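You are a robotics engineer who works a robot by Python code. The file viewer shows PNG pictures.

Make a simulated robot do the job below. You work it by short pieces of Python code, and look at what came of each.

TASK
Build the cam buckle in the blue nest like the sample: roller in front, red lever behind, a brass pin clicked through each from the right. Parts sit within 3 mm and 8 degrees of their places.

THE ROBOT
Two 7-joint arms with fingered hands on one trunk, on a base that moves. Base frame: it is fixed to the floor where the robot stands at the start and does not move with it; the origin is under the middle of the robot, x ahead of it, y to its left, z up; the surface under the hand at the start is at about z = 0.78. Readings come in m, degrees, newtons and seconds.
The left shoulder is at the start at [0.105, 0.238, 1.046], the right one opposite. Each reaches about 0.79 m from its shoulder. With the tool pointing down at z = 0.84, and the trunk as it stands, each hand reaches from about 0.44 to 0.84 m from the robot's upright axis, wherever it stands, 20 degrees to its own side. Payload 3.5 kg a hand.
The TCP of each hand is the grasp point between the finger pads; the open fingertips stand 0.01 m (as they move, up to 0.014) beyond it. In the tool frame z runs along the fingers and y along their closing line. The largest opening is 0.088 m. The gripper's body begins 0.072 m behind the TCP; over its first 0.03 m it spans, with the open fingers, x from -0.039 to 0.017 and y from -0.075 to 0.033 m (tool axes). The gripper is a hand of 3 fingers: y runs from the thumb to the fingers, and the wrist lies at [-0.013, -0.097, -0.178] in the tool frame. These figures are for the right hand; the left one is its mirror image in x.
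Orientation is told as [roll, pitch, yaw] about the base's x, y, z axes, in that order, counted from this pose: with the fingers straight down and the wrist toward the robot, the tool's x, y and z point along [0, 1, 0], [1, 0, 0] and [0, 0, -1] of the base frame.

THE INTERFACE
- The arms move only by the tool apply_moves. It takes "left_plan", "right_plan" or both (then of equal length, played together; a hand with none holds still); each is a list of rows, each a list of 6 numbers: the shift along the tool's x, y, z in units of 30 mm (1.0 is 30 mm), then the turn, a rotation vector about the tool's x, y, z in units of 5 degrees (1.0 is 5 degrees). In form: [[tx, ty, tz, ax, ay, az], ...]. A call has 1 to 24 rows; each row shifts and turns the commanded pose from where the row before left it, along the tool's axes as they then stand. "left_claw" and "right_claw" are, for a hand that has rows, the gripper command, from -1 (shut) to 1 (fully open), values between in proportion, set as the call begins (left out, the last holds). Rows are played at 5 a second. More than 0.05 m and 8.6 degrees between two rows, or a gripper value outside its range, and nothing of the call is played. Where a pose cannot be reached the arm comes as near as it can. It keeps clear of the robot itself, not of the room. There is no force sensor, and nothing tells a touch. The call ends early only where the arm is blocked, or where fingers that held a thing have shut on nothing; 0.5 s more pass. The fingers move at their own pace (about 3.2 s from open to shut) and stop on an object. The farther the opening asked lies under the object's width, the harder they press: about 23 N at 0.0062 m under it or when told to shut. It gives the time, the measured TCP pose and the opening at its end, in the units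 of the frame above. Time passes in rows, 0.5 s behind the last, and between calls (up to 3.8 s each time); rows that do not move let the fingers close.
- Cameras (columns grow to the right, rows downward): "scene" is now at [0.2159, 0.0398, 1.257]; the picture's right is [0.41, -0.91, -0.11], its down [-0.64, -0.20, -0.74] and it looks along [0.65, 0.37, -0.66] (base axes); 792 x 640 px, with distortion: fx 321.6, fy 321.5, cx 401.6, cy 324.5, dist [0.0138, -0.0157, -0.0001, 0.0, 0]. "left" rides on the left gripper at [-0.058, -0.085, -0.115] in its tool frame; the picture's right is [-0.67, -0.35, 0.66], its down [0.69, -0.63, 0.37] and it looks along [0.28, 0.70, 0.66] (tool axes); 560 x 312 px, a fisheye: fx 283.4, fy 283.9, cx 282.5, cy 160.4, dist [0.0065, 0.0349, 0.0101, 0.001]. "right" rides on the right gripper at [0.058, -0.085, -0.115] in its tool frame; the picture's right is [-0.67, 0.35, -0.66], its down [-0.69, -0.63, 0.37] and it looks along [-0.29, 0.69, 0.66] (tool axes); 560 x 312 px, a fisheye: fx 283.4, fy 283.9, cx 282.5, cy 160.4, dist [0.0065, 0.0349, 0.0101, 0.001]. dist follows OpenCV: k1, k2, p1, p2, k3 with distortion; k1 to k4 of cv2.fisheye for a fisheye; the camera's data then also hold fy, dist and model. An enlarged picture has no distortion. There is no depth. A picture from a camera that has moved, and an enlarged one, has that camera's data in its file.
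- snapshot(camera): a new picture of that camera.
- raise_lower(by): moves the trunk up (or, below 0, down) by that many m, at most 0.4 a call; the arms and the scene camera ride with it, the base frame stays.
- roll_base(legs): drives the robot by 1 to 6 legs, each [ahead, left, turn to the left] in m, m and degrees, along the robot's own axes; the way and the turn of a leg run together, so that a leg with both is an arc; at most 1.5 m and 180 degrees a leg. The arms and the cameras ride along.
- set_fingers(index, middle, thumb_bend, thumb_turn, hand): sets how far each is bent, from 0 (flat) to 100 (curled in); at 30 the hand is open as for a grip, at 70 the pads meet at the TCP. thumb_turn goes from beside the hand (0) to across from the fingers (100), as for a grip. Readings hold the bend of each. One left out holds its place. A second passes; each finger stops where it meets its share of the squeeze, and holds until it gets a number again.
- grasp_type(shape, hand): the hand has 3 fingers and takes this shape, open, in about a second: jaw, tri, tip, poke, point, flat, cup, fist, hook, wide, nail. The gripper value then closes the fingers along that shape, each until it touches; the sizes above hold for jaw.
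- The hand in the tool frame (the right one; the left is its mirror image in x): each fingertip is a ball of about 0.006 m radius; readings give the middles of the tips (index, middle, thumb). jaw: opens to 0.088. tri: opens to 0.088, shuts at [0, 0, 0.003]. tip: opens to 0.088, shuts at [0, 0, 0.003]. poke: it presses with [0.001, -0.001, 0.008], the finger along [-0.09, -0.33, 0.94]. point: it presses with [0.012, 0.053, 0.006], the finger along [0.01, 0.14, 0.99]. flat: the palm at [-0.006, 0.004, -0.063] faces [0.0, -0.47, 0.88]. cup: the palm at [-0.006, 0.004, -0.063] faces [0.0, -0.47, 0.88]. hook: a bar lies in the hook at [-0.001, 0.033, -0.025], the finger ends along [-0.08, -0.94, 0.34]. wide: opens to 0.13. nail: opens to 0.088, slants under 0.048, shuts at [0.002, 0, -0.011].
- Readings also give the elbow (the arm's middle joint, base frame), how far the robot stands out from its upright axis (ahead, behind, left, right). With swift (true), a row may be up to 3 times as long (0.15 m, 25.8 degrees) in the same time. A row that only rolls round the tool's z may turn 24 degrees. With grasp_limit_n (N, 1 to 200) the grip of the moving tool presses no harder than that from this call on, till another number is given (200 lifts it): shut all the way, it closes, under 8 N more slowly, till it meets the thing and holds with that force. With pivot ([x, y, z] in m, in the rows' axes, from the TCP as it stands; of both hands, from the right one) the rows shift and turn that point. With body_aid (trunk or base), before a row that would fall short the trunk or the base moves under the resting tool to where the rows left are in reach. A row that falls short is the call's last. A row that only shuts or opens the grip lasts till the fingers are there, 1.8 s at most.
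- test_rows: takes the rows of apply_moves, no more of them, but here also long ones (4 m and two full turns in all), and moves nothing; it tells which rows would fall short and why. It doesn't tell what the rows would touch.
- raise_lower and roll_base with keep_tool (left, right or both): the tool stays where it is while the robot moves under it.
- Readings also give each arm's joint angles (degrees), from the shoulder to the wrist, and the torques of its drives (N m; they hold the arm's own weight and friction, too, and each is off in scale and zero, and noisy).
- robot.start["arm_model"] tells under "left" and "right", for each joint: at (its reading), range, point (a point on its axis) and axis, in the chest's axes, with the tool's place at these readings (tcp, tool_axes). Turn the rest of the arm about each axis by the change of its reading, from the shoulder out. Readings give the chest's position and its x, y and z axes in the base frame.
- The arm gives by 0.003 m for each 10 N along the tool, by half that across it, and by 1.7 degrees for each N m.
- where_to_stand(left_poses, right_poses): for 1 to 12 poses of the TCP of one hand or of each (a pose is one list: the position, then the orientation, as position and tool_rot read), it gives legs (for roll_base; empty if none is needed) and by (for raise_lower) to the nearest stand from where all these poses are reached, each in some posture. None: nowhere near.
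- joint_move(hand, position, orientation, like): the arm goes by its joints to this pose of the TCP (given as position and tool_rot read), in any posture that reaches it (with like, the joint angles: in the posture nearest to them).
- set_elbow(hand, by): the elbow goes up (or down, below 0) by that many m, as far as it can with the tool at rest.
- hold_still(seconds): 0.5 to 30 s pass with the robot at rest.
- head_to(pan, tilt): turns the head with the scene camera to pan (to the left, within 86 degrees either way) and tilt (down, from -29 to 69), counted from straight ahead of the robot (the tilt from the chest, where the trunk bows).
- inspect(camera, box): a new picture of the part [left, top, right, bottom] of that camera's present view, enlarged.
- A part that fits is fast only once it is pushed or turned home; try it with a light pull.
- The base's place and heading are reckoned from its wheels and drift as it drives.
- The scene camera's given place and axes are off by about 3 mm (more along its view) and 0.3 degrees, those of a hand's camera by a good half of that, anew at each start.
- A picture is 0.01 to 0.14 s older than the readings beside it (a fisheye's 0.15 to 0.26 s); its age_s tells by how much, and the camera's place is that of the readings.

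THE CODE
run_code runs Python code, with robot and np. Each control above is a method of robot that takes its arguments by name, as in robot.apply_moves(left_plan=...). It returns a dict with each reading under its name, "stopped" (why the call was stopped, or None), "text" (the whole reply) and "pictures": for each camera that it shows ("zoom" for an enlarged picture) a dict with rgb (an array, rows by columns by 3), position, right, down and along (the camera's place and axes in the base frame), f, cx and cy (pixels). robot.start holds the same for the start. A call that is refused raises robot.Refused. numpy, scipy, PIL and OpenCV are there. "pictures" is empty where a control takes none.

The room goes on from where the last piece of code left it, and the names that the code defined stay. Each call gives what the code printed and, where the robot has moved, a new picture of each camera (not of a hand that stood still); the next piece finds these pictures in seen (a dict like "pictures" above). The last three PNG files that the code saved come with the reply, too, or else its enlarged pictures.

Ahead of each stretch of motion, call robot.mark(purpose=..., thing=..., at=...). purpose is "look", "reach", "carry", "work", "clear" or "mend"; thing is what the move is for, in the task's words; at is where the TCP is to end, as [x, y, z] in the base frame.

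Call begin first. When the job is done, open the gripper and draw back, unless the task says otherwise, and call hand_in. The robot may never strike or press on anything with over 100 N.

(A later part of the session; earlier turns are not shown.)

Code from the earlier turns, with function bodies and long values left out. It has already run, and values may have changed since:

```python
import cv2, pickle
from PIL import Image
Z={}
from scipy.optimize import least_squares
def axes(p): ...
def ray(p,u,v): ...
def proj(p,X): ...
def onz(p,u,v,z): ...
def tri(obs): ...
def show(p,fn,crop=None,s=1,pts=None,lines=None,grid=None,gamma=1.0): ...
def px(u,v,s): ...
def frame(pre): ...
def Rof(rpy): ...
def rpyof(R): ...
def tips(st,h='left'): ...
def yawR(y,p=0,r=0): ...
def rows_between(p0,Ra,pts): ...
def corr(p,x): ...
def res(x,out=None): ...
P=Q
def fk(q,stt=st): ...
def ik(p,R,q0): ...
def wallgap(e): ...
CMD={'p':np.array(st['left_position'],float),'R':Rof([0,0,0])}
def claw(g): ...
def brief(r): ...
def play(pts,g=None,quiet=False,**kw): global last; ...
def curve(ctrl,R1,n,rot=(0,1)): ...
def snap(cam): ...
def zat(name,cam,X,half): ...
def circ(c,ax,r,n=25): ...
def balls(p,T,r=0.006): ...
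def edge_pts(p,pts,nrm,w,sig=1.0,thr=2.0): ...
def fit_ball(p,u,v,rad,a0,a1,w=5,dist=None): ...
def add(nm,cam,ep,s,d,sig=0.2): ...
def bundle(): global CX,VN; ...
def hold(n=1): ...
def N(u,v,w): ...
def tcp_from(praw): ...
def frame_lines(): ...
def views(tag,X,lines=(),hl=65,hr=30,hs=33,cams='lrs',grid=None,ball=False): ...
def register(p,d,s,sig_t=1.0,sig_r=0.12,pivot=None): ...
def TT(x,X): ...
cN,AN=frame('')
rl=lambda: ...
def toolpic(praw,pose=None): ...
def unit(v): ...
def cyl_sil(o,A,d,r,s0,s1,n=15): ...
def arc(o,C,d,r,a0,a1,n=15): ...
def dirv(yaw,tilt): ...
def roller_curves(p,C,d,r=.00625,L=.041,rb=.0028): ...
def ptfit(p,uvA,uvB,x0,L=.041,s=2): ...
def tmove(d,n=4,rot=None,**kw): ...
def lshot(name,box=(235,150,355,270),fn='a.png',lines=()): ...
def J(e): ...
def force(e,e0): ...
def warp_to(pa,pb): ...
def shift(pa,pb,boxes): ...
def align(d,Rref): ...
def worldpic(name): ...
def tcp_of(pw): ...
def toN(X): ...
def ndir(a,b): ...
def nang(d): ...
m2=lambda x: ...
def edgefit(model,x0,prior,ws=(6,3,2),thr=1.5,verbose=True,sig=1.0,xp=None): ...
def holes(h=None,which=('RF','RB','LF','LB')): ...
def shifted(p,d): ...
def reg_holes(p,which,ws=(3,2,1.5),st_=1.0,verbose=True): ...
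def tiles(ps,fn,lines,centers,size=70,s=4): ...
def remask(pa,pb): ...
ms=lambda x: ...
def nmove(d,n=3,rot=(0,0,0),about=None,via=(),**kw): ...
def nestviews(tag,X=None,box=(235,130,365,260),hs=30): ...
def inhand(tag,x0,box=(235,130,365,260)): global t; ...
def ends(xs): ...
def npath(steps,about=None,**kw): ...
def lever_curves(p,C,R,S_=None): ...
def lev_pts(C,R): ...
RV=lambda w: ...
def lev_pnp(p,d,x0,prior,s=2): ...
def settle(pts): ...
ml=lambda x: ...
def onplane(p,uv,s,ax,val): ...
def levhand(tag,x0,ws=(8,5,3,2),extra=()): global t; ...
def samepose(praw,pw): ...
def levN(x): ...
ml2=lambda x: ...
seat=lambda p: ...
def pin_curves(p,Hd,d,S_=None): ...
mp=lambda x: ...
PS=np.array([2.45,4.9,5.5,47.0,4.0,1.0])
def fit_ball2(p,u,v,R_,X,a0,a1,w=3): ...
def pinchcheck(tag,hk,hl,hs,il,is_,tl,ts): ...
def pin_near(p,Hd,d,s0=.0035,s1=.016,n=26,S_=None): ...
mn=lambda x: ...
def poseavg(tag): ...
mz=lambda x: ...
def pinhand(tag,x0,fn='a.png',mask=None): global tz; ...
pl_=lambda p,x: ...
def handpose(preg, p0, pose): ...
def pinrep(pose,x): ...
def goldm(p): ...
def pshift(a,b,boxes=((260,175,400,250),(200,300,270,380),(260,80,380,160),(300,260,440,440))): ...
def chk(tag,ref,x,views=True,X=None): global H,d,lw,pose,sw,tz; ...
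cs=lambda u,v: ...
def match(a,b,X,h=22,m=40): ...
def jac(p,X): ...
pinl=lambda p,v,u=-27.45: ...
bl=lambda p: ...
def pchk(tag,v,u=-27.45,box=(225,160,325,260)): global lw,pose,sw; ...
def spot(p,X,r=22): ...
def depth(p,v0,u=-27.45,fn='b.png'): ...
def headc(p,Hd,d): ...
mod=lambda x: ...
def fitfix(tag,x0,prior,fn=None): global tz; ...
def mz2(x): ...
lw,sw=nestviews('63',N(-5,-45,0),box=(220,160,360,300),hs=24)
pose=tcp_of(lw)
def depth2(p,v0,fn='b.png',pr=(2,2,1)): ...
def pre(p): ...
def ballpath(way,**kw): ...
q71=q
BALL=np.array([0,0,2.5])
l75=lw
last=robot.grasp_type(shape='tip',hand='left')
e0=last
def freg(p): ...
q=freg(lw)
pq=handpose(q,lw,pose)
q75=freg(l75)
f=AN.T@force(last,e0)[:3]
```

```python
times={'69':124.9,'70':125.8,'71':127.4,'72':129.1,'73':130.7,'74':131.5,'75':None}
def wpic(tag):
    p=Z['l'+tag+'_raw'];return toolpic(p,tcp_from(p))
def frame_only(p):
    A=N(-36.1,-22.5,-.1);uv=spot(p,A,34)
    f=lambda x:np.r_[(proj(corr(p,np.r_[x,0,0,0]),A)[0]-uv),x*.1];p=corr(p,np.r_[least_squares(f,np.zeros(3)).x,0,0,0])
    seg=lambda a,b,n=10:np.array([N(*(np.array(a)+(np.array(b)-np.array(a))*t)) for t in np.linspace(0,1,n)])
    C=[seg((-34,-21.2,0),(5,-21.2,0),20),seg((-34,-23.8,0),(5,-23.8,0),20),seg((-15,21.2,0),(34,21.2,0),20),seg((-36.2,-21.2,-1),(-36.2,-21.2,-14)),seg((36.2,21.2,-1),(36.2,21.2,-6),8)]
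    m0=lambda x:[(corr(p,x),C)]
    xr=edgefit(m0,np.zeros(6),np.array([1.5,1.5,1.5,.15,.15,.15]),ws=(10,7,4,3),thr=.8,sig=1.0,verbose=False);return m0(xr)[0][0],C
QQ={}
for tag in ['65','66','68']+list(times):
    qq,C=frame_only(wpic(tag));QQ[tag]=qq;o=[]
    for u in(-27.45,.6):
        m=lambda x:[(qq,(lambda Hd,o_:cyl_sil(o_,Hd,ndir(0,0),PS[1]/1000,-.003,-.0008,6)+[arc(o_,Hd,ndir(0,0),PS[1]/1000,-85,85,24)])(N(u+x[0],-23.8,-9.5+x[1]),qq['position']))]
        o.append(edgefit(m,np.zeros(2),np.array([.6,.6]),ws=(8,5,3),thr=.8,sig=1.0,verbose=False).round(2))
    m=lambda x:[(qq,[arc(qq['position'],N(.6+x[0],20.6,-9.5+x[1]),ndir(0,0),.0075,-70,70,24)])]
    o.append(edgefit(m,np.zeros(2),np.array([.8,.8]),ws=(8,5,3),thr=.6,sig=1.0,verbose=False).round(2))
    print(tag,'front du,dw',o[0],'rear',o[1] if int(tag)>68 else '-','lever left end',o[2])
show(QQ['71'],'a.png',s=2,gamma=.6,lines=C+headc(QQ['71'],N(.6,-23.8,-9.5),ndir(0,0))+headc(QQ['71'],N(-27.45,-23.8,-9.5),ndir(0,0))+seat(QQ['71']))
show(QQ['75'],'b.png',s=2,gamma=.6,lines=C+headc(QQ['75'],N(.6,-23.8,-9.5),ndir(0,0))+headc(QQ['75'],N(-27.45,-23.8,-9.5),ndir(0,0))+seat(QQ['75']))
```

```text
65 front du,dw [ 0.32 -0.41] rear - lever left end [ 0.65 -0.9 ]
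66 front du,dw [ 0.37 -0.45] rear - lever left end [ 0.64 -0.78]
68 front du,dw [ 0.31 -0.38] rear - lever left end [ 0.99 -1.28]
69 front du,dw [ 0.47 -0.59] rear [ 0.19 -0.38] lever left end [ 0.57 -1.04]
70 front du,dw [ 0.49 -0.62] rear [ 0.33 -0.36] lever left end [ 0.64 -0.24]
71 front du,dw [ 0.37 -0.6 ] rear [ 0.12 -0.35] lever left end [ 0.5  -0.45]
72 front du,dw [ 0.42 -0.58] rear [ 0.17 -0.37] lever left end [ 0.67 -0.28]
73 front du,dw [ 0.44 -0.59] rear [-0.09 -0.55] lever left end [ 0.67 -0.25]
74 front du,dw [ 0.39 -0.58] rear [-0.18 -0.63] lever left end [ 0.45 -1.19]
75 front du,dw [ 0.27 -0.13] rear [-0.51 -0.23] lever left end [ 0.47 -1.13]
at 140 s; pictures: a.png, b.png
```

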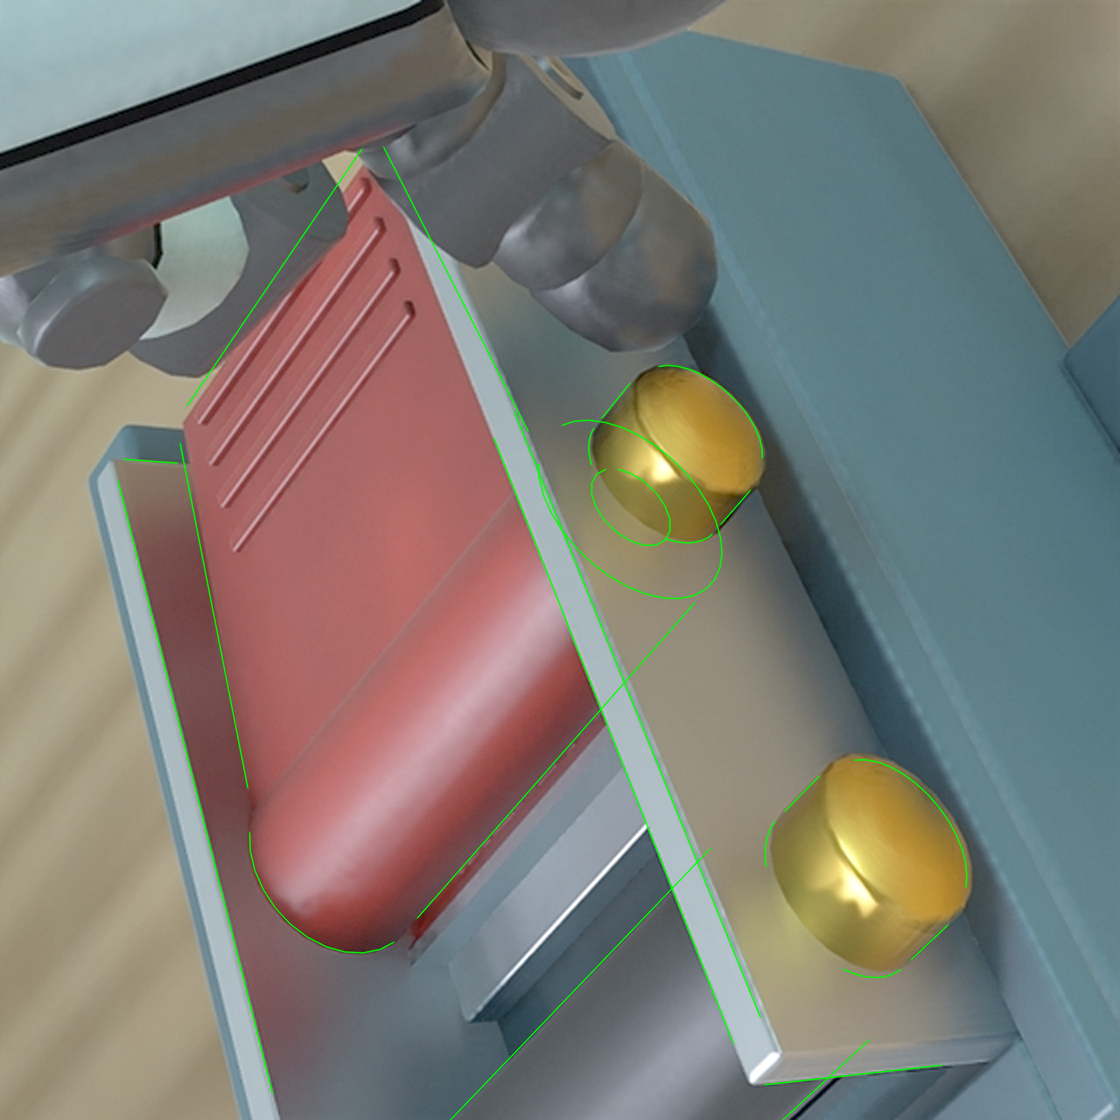

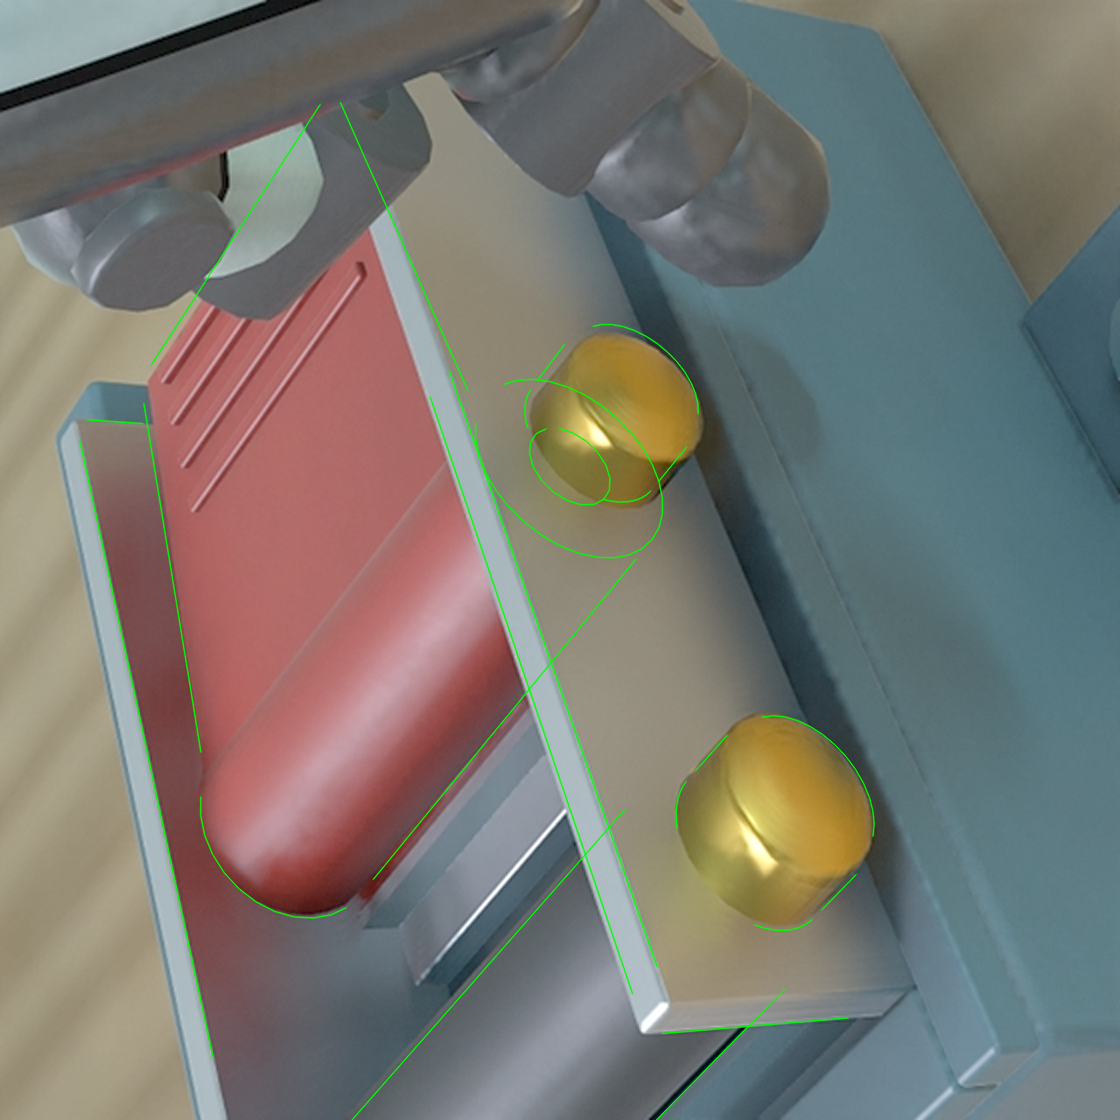

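```python
robot.mark(purpose='work',thing='brass pin',at=[float(a) for a in N(.6,-32,-7.7)-CMD['R']@BALL/1000])
npath([(-.3,-.8,-.2),(-.6,-.8,-.5),(-.6,-.5,-.5),(-.6,1,-.5),(-.6,2.4,-.5),(-.6,2.4,-.5)],g=.0175)
pchk('78',-24,u=.6,box=(230,175,350,295))
q=frame_only(lw)[0];pq=handpose(q,lw,pose)
for ps in(pq,pose): print([toN(ps[0]+ps[1]@np.array(last['left_fingertips'][i])).round(1) for i in(0,2)])
show(q,'b.png',s=2,gamma=.6,lines=frame_lines()+headc(q,N(.6,-23.8,-9.5),ndir(0,0)))
show(sw,'c.png',s=1.5,gamma=.6,lines=frame_lines()+bl(sw)+headc(sw,N(.3,-23.1,-9.5),ndir(0,0)))
```

```text
stopped None t 142.2 pos [0.6074, 0.249, 0.8292] rot [13.7, -2.0, -12.1] gap 0.0151 bend [68.0, 96.0, 62.0, 100.0]
 cmd [0.6075 0.2485 0.8301] [ 13.9   -2.   -12.04] err mm [-0.1  0.5 -0.9]
 tips [[-0.0013, 0.0092, 0.002], [0.0074, -0.0032, -0.0428], [-0.0018, -0.0099, 0.0003]] elbow [0.3084, 0.4555, 0.9899] wall 0.102
 q [39.8, 78.4, -26.4, 128.2, 69.4, -86.7, 67.5] tau [5.73, 9.25, 6.95, -0.39, -0.64, -0.4, -0.04] chest [0.1487, -0.0603, 1.0521] base [0.0954, -0.0611, 0.0]
F [-0.6  2.9 -0.8] cmd ball [  0.7 -26.8  -7.7] tip [-0.0013, 0.0092, 0.002]
[array([  9.1, -30.9,  -7. ]), array([-10.1, -31.9,  -6.1])]
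[array([  9.5, -28.1,  -7.7]), array([ -9.6, -29.1,  -6.8])]
at 142 s; pictures: scene, left, b.png, c.png
```

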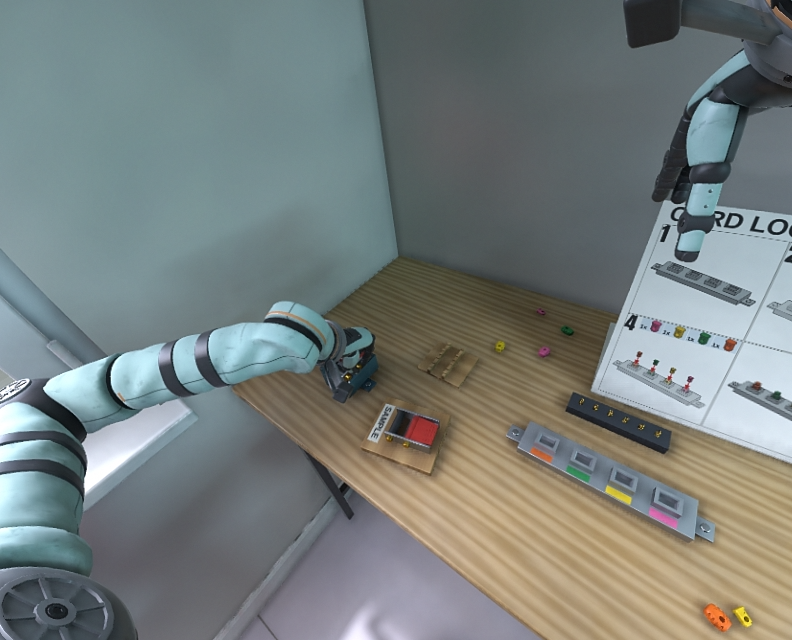

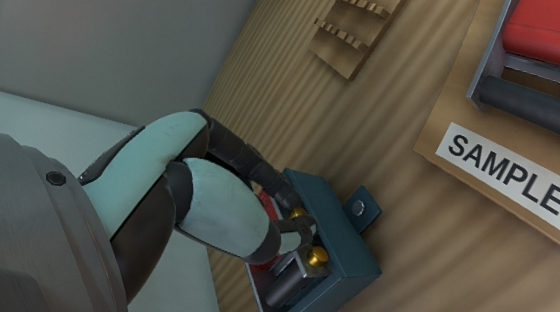

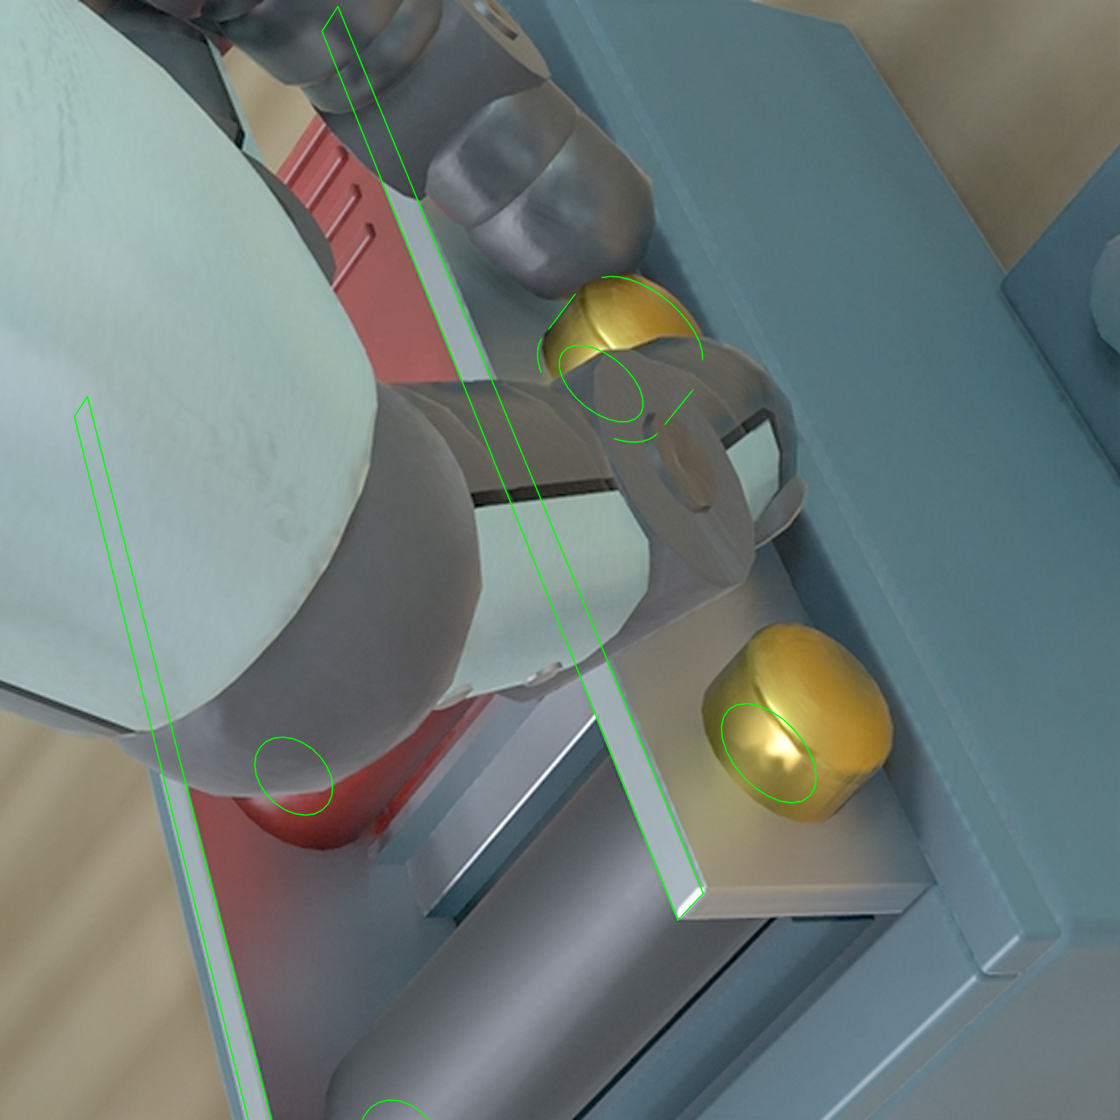

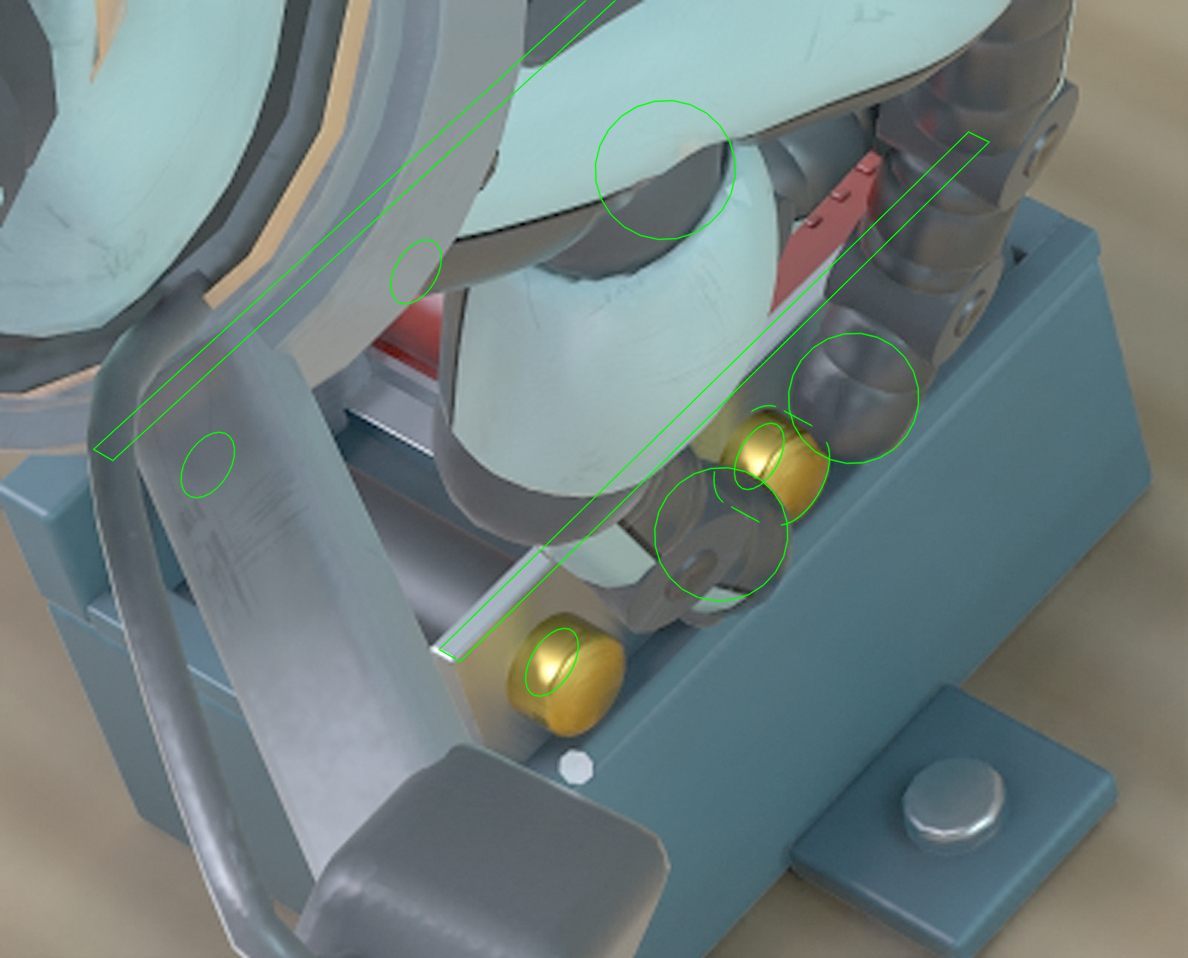

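```python
npath([(.2,-.5,-.3),(.4,-.5,-1.3),(.4,0,-1.9),(.4,.3,-1.9)],g=.0205)
pchk('79',-24,u=.6,box=(230,175,350,295))
q=frame_only(lw)[0];pq=handpose(q,lw,pose)
for ps in(pq,pose): print([toN(ps[0]+ps[1]@np.array(last['left_fingertips'][i])).round(1) for i in(0,2)])
show(q,'a.png',s=2,gamma=.6,lines=frame_lines()+headc(q,N(.6,-23.8,-9.5),ndir(0,0)))
play(hold(1),g=0,grasp_limit_n=4)
pchk('80',-24,u=.6,box=(230,175,350,295))
q=frame_only(lw)[0];pq=handpose(q,lw,pose)
for ps in(pq,pose): print([toN(ps[0]+ps[1]@np.array(last['left_fingertips'][i])).round(1) for i in(0,2)])
show(q,'b.png',s=2,gamma=.6,lines=frame_lines()+headc(q,N(.6,-23.8,-9.5),ndir(0,0)))
show(sw,'c.png',s=1.5,gamma=.6,lines=frame_lines()+headc(sw,N(.3,-23.1,-9.5),ndir(0,0)))
```

```text
stopped None t 143.9 pos [0.6075, 0.2479, 0.8256] rot [13.7, -2.0, -12.1] gap 0.0202 bend [70.0, 95.0, 62.0, 100.0]
 cmd [0.608  0.2487 0.8282] [ 13.9   -2.   -12.04] err mm [-0.5 -0.8 -2.6]
 tips [[-0.001, 0.009, 0.0007], [0.0074, -0.0032, -0.0428], [-0.0027, -0.0096, 0.0002]] elbow [0.3051, 0.4537, 0.99] wall 0.104
 q [39.7, 78.0, -26.7, 127.9, 68.8, -86.7, 67.4] tau [5.93, 9.2, 7.85, -0.34, -1.01, -0.27, -0.02] chest [0.1486, -0.0599, 1.0521] base [0.0954, -0.0611, 0.0]
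F [1.6 3.  0.1] cmd ball [  1.1 -26.5  -9.6] tip [-0.001, 0.009, 0.0007]
[array([ 11.8, -27.9, -10.9]), array([ -6.8, -29.7, -11.5])]
[array([ 10. , -27.9,  -9. ]), array([ -8.5, -29.8,  -9.6])]
stopped None t 144.5 pos [0.6072, 0.2483, 0.8271] rot [13.9, -1.9, -12.1] gap 0.0156 bend [68.0, 99.0, 63.0, 100.0]
 cmd [0.608  0.2487 0.8282] [ 13.9   -2.   -12.04] err mm [-0.8 -0.4 -1.1]
 tips [[-0.0011, 0.0089, 0.0018], [0.0072, -0.0031, -0.047], [-0.0009, -0.0099, 0.0014]] elbow [0.3051, 0.4537, 0.99] wall 0.104
 q [39.8, 78.0, -26.7, 128.0, 68.8, -86.8, 67.5] tau [6.21, 8.66, 7.16, -0.62, -0.74, -0.2, -0.06] chest [0.1483, -0.0602, 1.0522] base [0.0954, -0.061, 0.0]
F [ 1.4  2.5 -1.3] cmd ball [  1.1 -26.5  -9.6] tip [-0.0011, 0.0089, 0.0018]
[array([  9.4, -30.3,  -9.1]), array([ -9.4, -30.3,  -9.4])]
[array([  9.9, -27.7,  -9.6]), array([ -8.9, -27.7,  -9.8])]
at 145 s; pictures: scene, a.png, b.png, c.png
```

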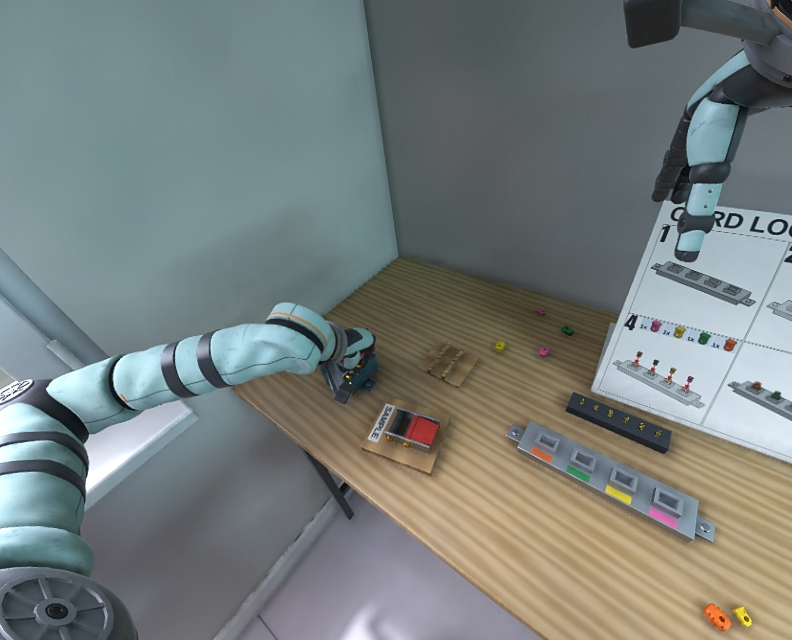

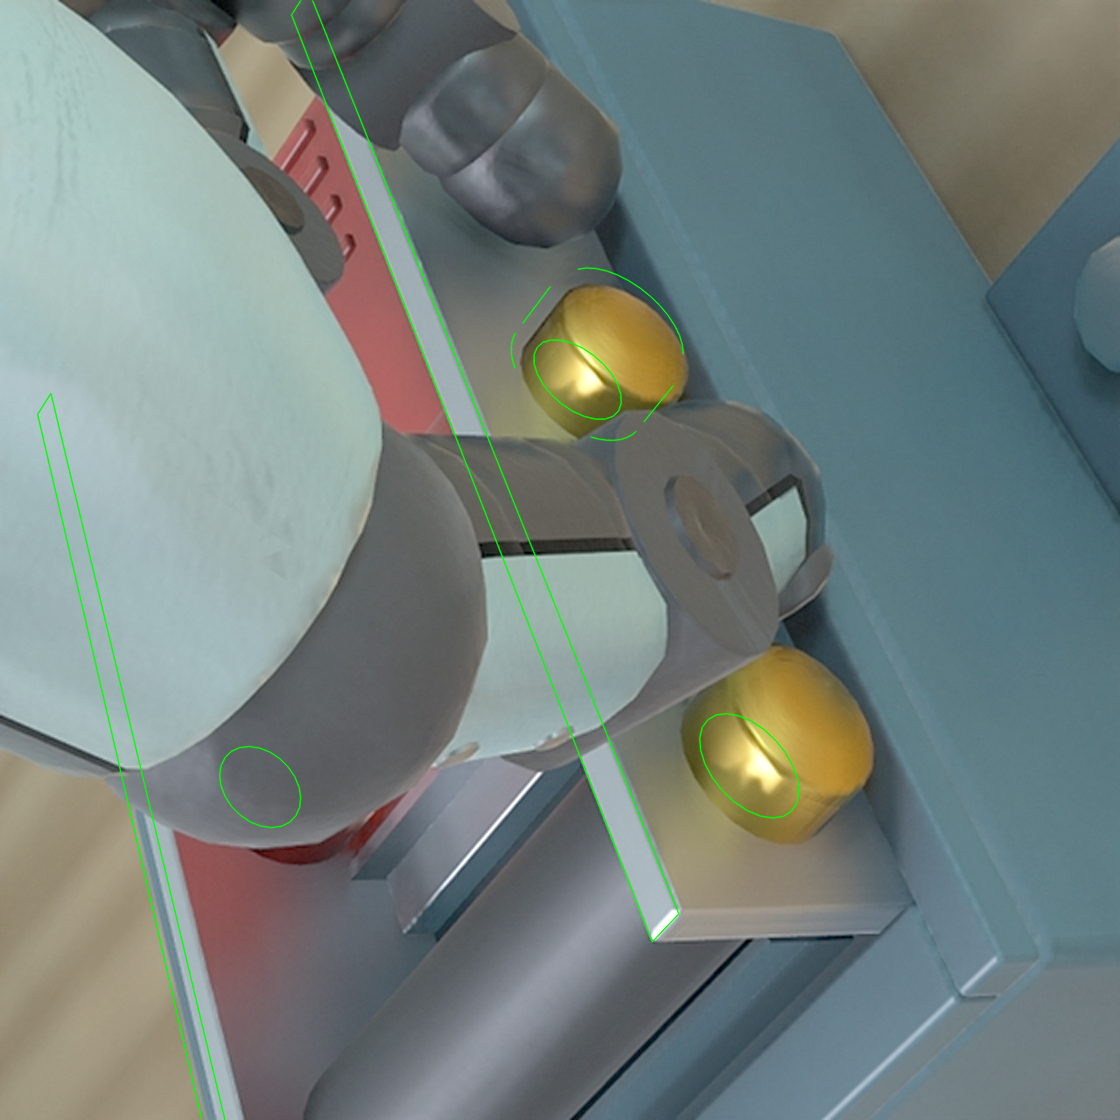

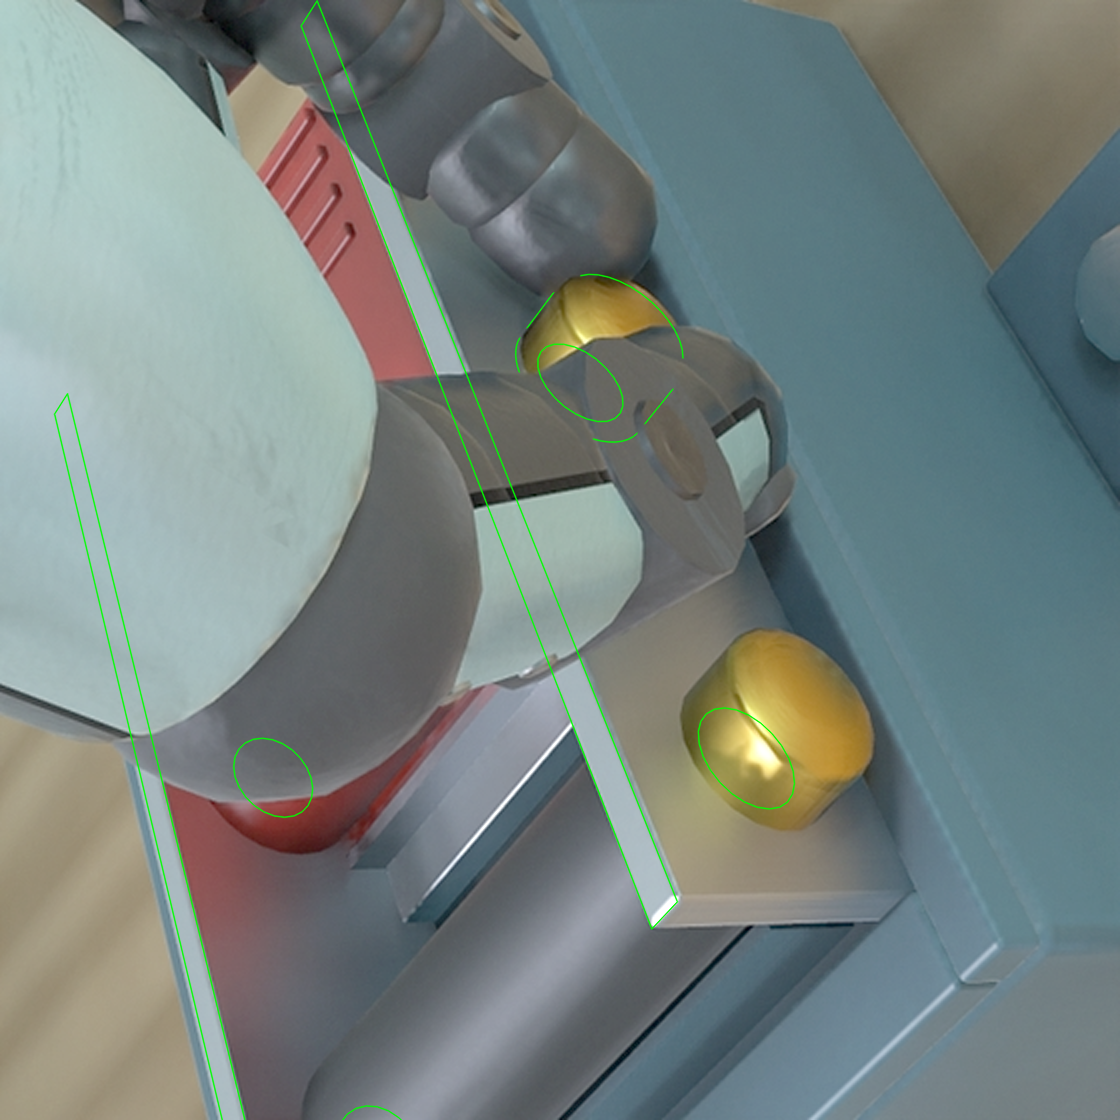

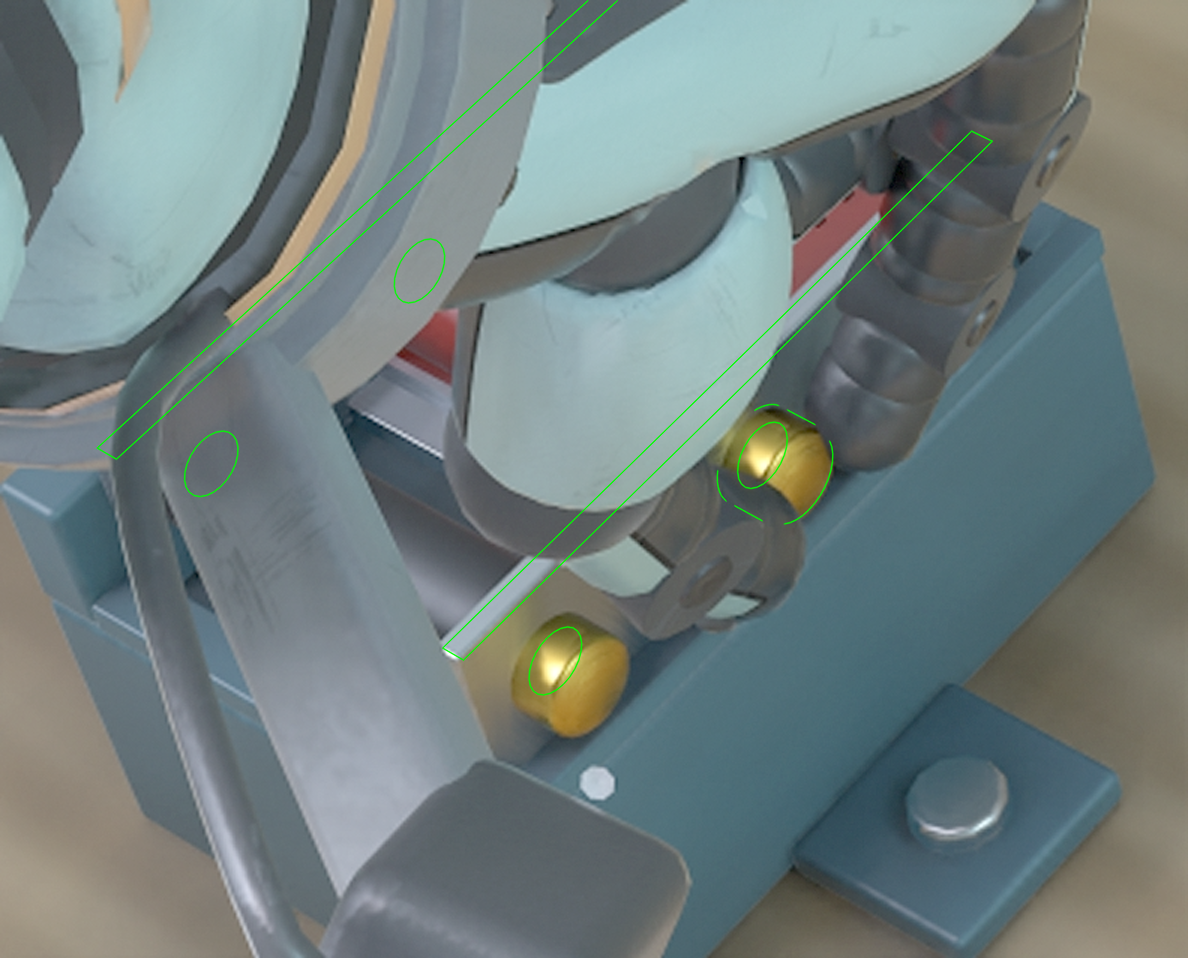

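```python
s80=sw
npath([(0,-1.7,0),(0,-3.4,0),(0,-5,0),(0,-5,0)])
pchk('81',-24,u=.6,box=(230,175,350,295))
q=frame_only(lw)[0]
show(q,'b.png',s=2,gamma=.6,lines=frame_lines()+headc(q,N(.6,-23.8,-9.5),ndir(0,0)))
show(sw,'c.png',s=1.5,gamma=.6,lines=frame_lines()+headc(sw,N(.3,-23.1,-9.5),ndir(0,0)))
d2,c2=match(s80,sw,P['screw'],35,20)
for nm,X in [('front head',N(-27.8,-26.5,-9.5))]:
    d1,c1=match(s80,sw,X,30,25);print(nm,c1,'du,dv',np.linalg.solve(jac(sw,X)[:,:2],d1-d2))
```

```text
stopped None t 145.8 pos [0.6062, 0.2449, 0.8266] rot [13.9, -1.9, -12.1] gap 0.0087 bend [66.0, 95.0, 67.0, 100.0]
 cmd [0.6069 0.2438 0.8282] [ 13.9   -2.   -12.04] err mm [-0.7  1.1 -1.6]
 tips [[-0.0007, 0.0099, 0.0023], [0.0069, -0.0031, -0.042], [-0.0014, -0.0093, 0.0019]] elbow [0.3087, 0.4516, 0.9876] wall 0.105
 q [40.3, 77.5, -27.2, 128.5, 68.8, -88.0, 68.5] tau [6.56, 8.01, 7.19, 0.61, -0.29, 0.09, 0.02] chest [0.1477, -0.0595, 1.0541] base [0.0954, -0.061, 0.0]
F [-1.   0.   0.3] cmd ball [  1.1 -31.5  -9.6] tip [-0.0007, 0.0099, 0.0023]
front head 0.99216056 du,dv [ 0.1081 -0.0856]
at 146 s; pictures: scene, left, b.png, c.png
```

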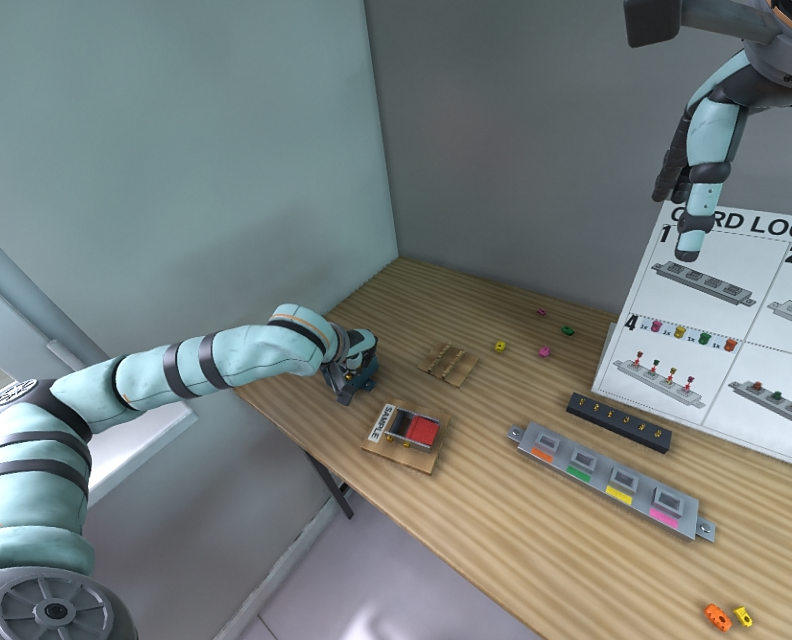

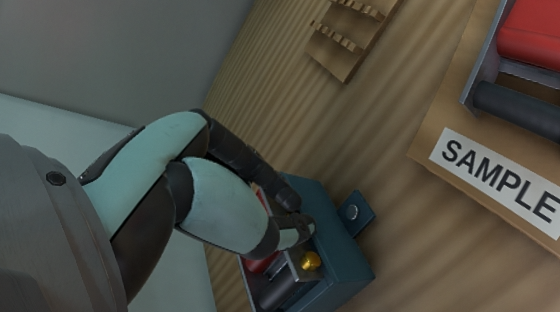

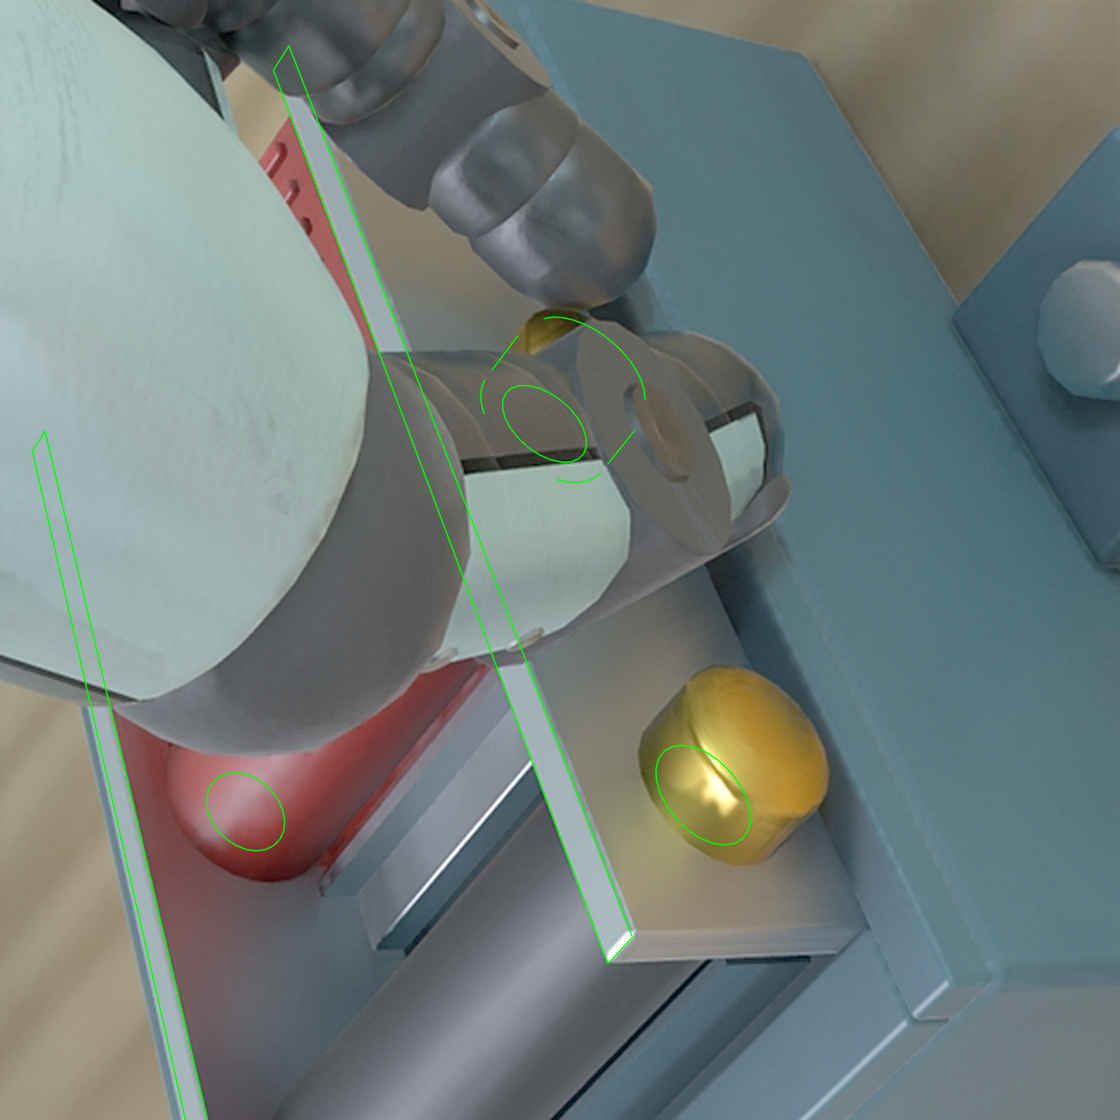

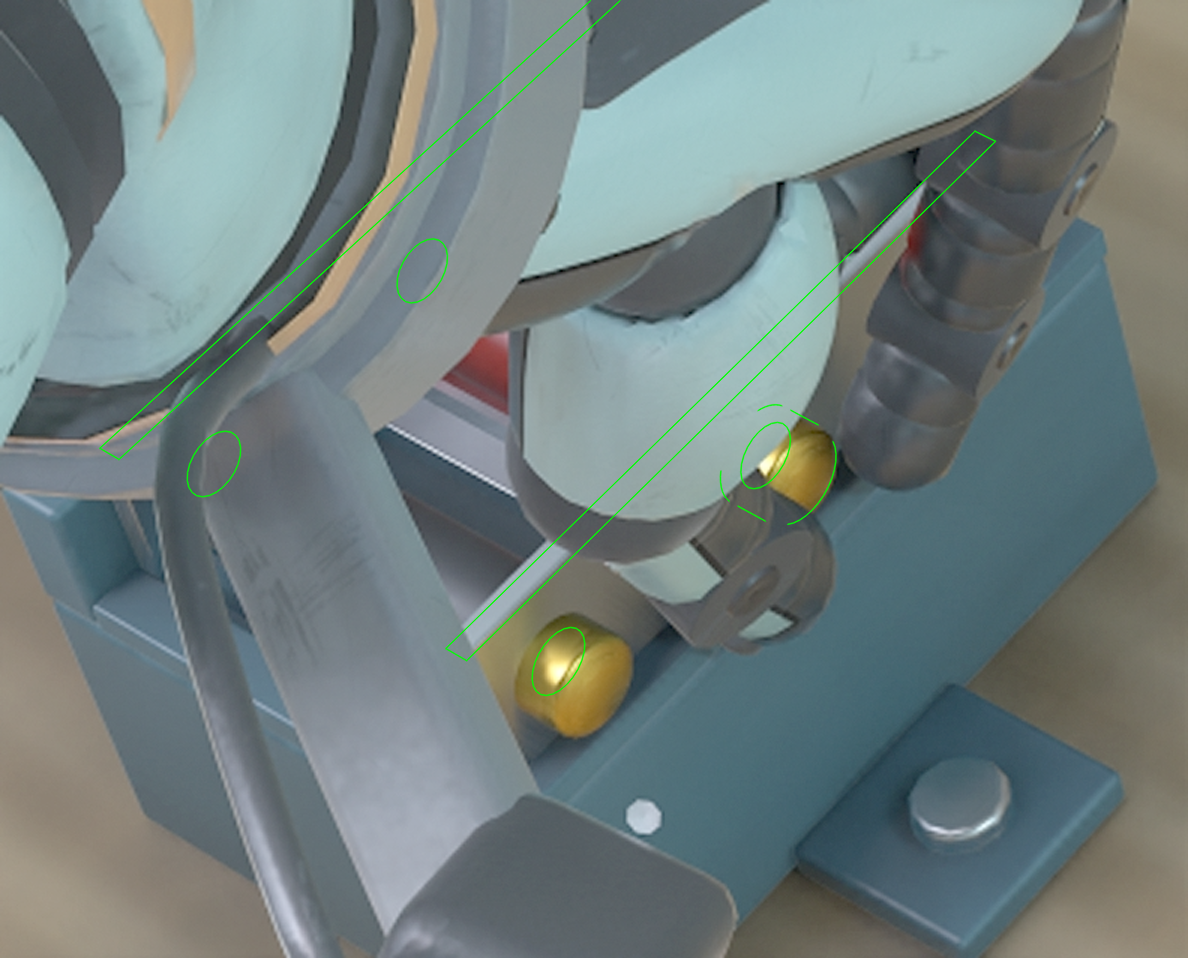

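```python
tags=['71','72','75','76','78','79','80','81'];tiles=[];t2=[]
ref=Z['s75']
for t in tags:
    p=Z['s'+t];d2,c2=match(ref,p,P['screw'],35,20);row=[]
    for X in(N(.3,-26,-9.5),N(-27.8,-26,-9.5)):
        sc=np.linalg.norm(jac(ref,X))/np.linalg.norm(jac(p,X));c=proj(p,X)[0]+d2;s=2.6*sc
        M=np.array([[s,0,140-s*c[0]],[0,s,140-s*c[1]]]);im=cv2.warpAffine((255*(p['rgb']/255.)**.6).astype(np.uint8),M,(280,280),flags=cv2.INTER_CUBIC)
        for L in headc(ref,X+AN[:,1]*.0029,ndir(0,0)):
            qq=(proj(ref,L)-proj(ref,X)[0])*2.6+140;cv2.polylines(im,[np.int32(qq*16)],False,(0,255,0),1,cv2.LINE_AA,4)
        cv2.putText(im,t,(5,20),0,.7,(255,255,255),2);row.append(im)
    tiles.append(np.vstack(row))
Image.fromarray(np.vstack([np.hstack(tiles[:4]),np.hstack(tiles[4:])])).save('a.png')
```

```text
at 146 s; pictures: a.png
```

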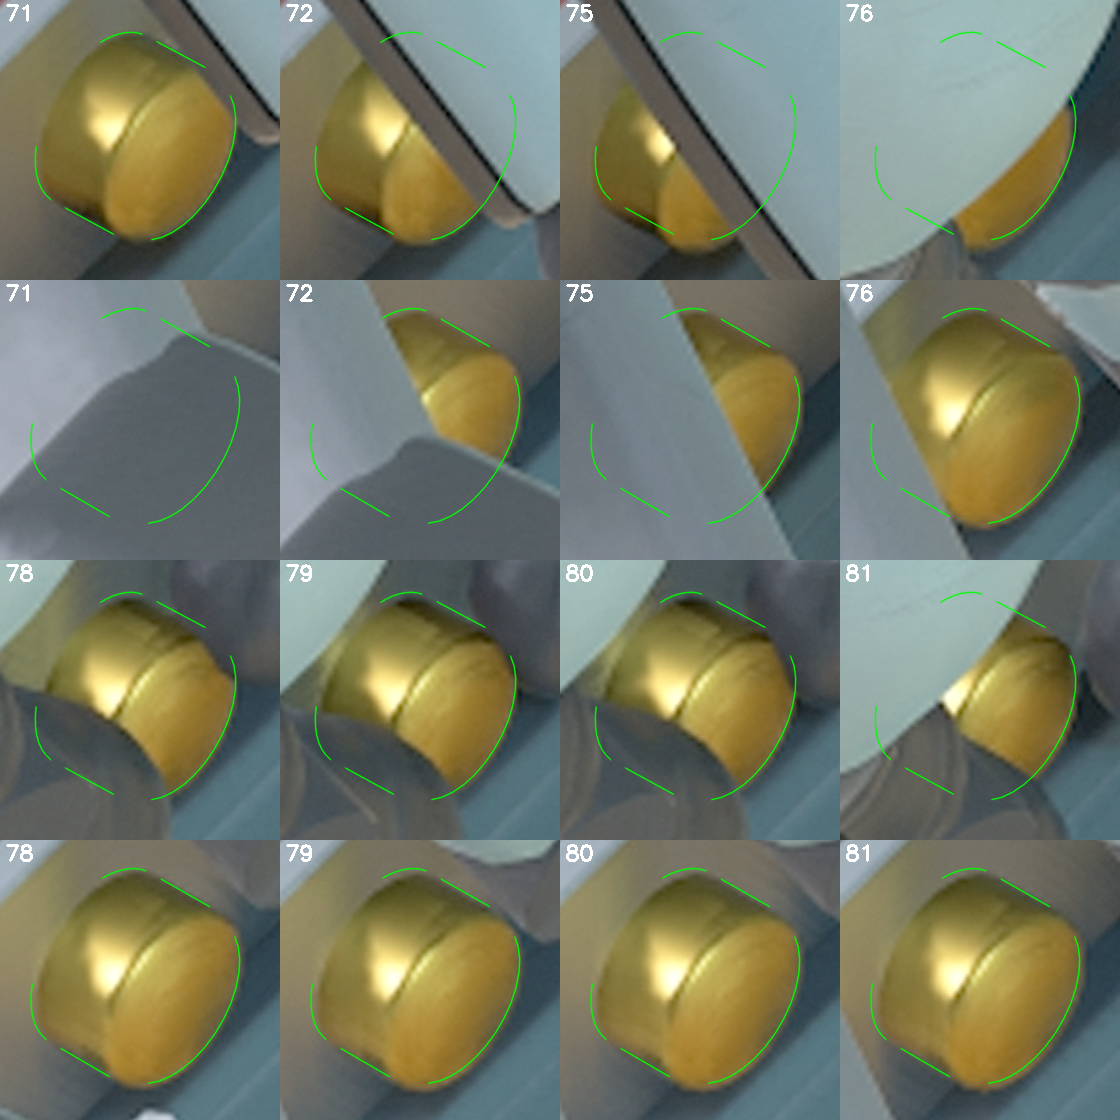

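```python
def fshift(s0,s1):
    d2,c2=match(s0,s1,P['screw'],35,20)
    for nm,X,h in [('front head',N(-27.8,-26.5,-9.5),30),('rear head',N(1.5,-27.5,-7.5),13)]:
        d1,c1=match(s0,s1,X,h,25);print(nm,round(float(c1),2),'du,dv',np.linalg.solve(jac(s1,X)[:,:2],d1-d2).round(2))
def vw(tag,u=.6):
    global q
    pchk(tag,-24,u=u,box=(230,175,350,295))
    show(lw,'b.png',s=2,gamma=.6)
    show(sw,'c.png',s=1.5,gamma=.6,lines=frame_lines()[:2]+headc(sw,N(u-.3,-23.1,-9.5),ndir(0,0)))
npath([(0,0,0),(0,1,.2),(0,3,.3),(0,4.7,.3),(0,5.3,.3)],g=.0185)
print('F',(AN.T@force(last,e0)[:3]).round(1))
play(hold(8),g=0,grasp_limit_n=5)
vw('82');s82=sw
```

```text
stopped None t 148.0 pos [0.6066, 0.2468, 0.8289] rot [13.7, -2.0, -12.1] gap 0.0189 bend [61.0, 93.0, 62.0, 100.0]
 cmd [0.608  0.249  0.8285] [ 13.9   -2.   -12.04] err mm [-1.4 -2.2  0.4]
 tips [[0.0003, 0.0138, 0.0029], [0.0073, -0.0031, -0.0396], [-0.0008, -0.0153, 0.0031]] elbow [0.3082, 0.4544, 0.9928] wall 0.103
 q [40.0, 78.0, -26.8, 128.1, 69.2, -87.0, 67.6] tau [4.98, 8.9, 6.68, -0.93, -0.71, -0.17, -0.1] chest [0.1474, -0.0592, 1.0531] base [0.0954, -0.0611, 0.0]
F [ 2.2  2.9 -3.5]
stopped None t 150.6 pos [0.6067, 0.247, 0.8291] rot [13.5, -2.0, -12.1] gap 0.0019 bend [66.0, 99.0, 69.0, 100.0]
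 cmd [0.608  0.249  0.8285] [ 13.9   -2.   -12.04] err mm [-1.3 -2.   0.6]
 tips [[-0.0012, 0.0085, 0.0036], [0.0081, -0.0021, -0.0469], [-0.0007, -0.0087, 0.0025]] elbow [0.3082, 0.4544, 0.9928] wall 0.103
 q [39.8, 78.1, -26.7, 128.0, 69.2, -86.7, 67.4] tau [4.96, 9.13, 6.35, -1.48, -0.83, -0.51, -0.1] chest [0.1474, -0.0596, 1.0531] base [0.0954, -0.0611, 0.0]
F [ 2.   4.5 -4.1] cmd ball [  1.1 -26.2  -9.3] tip [-0.0012, 0.0085, 0.0036]
at 151 s; pictures: scene, left, b.png, c.png
```

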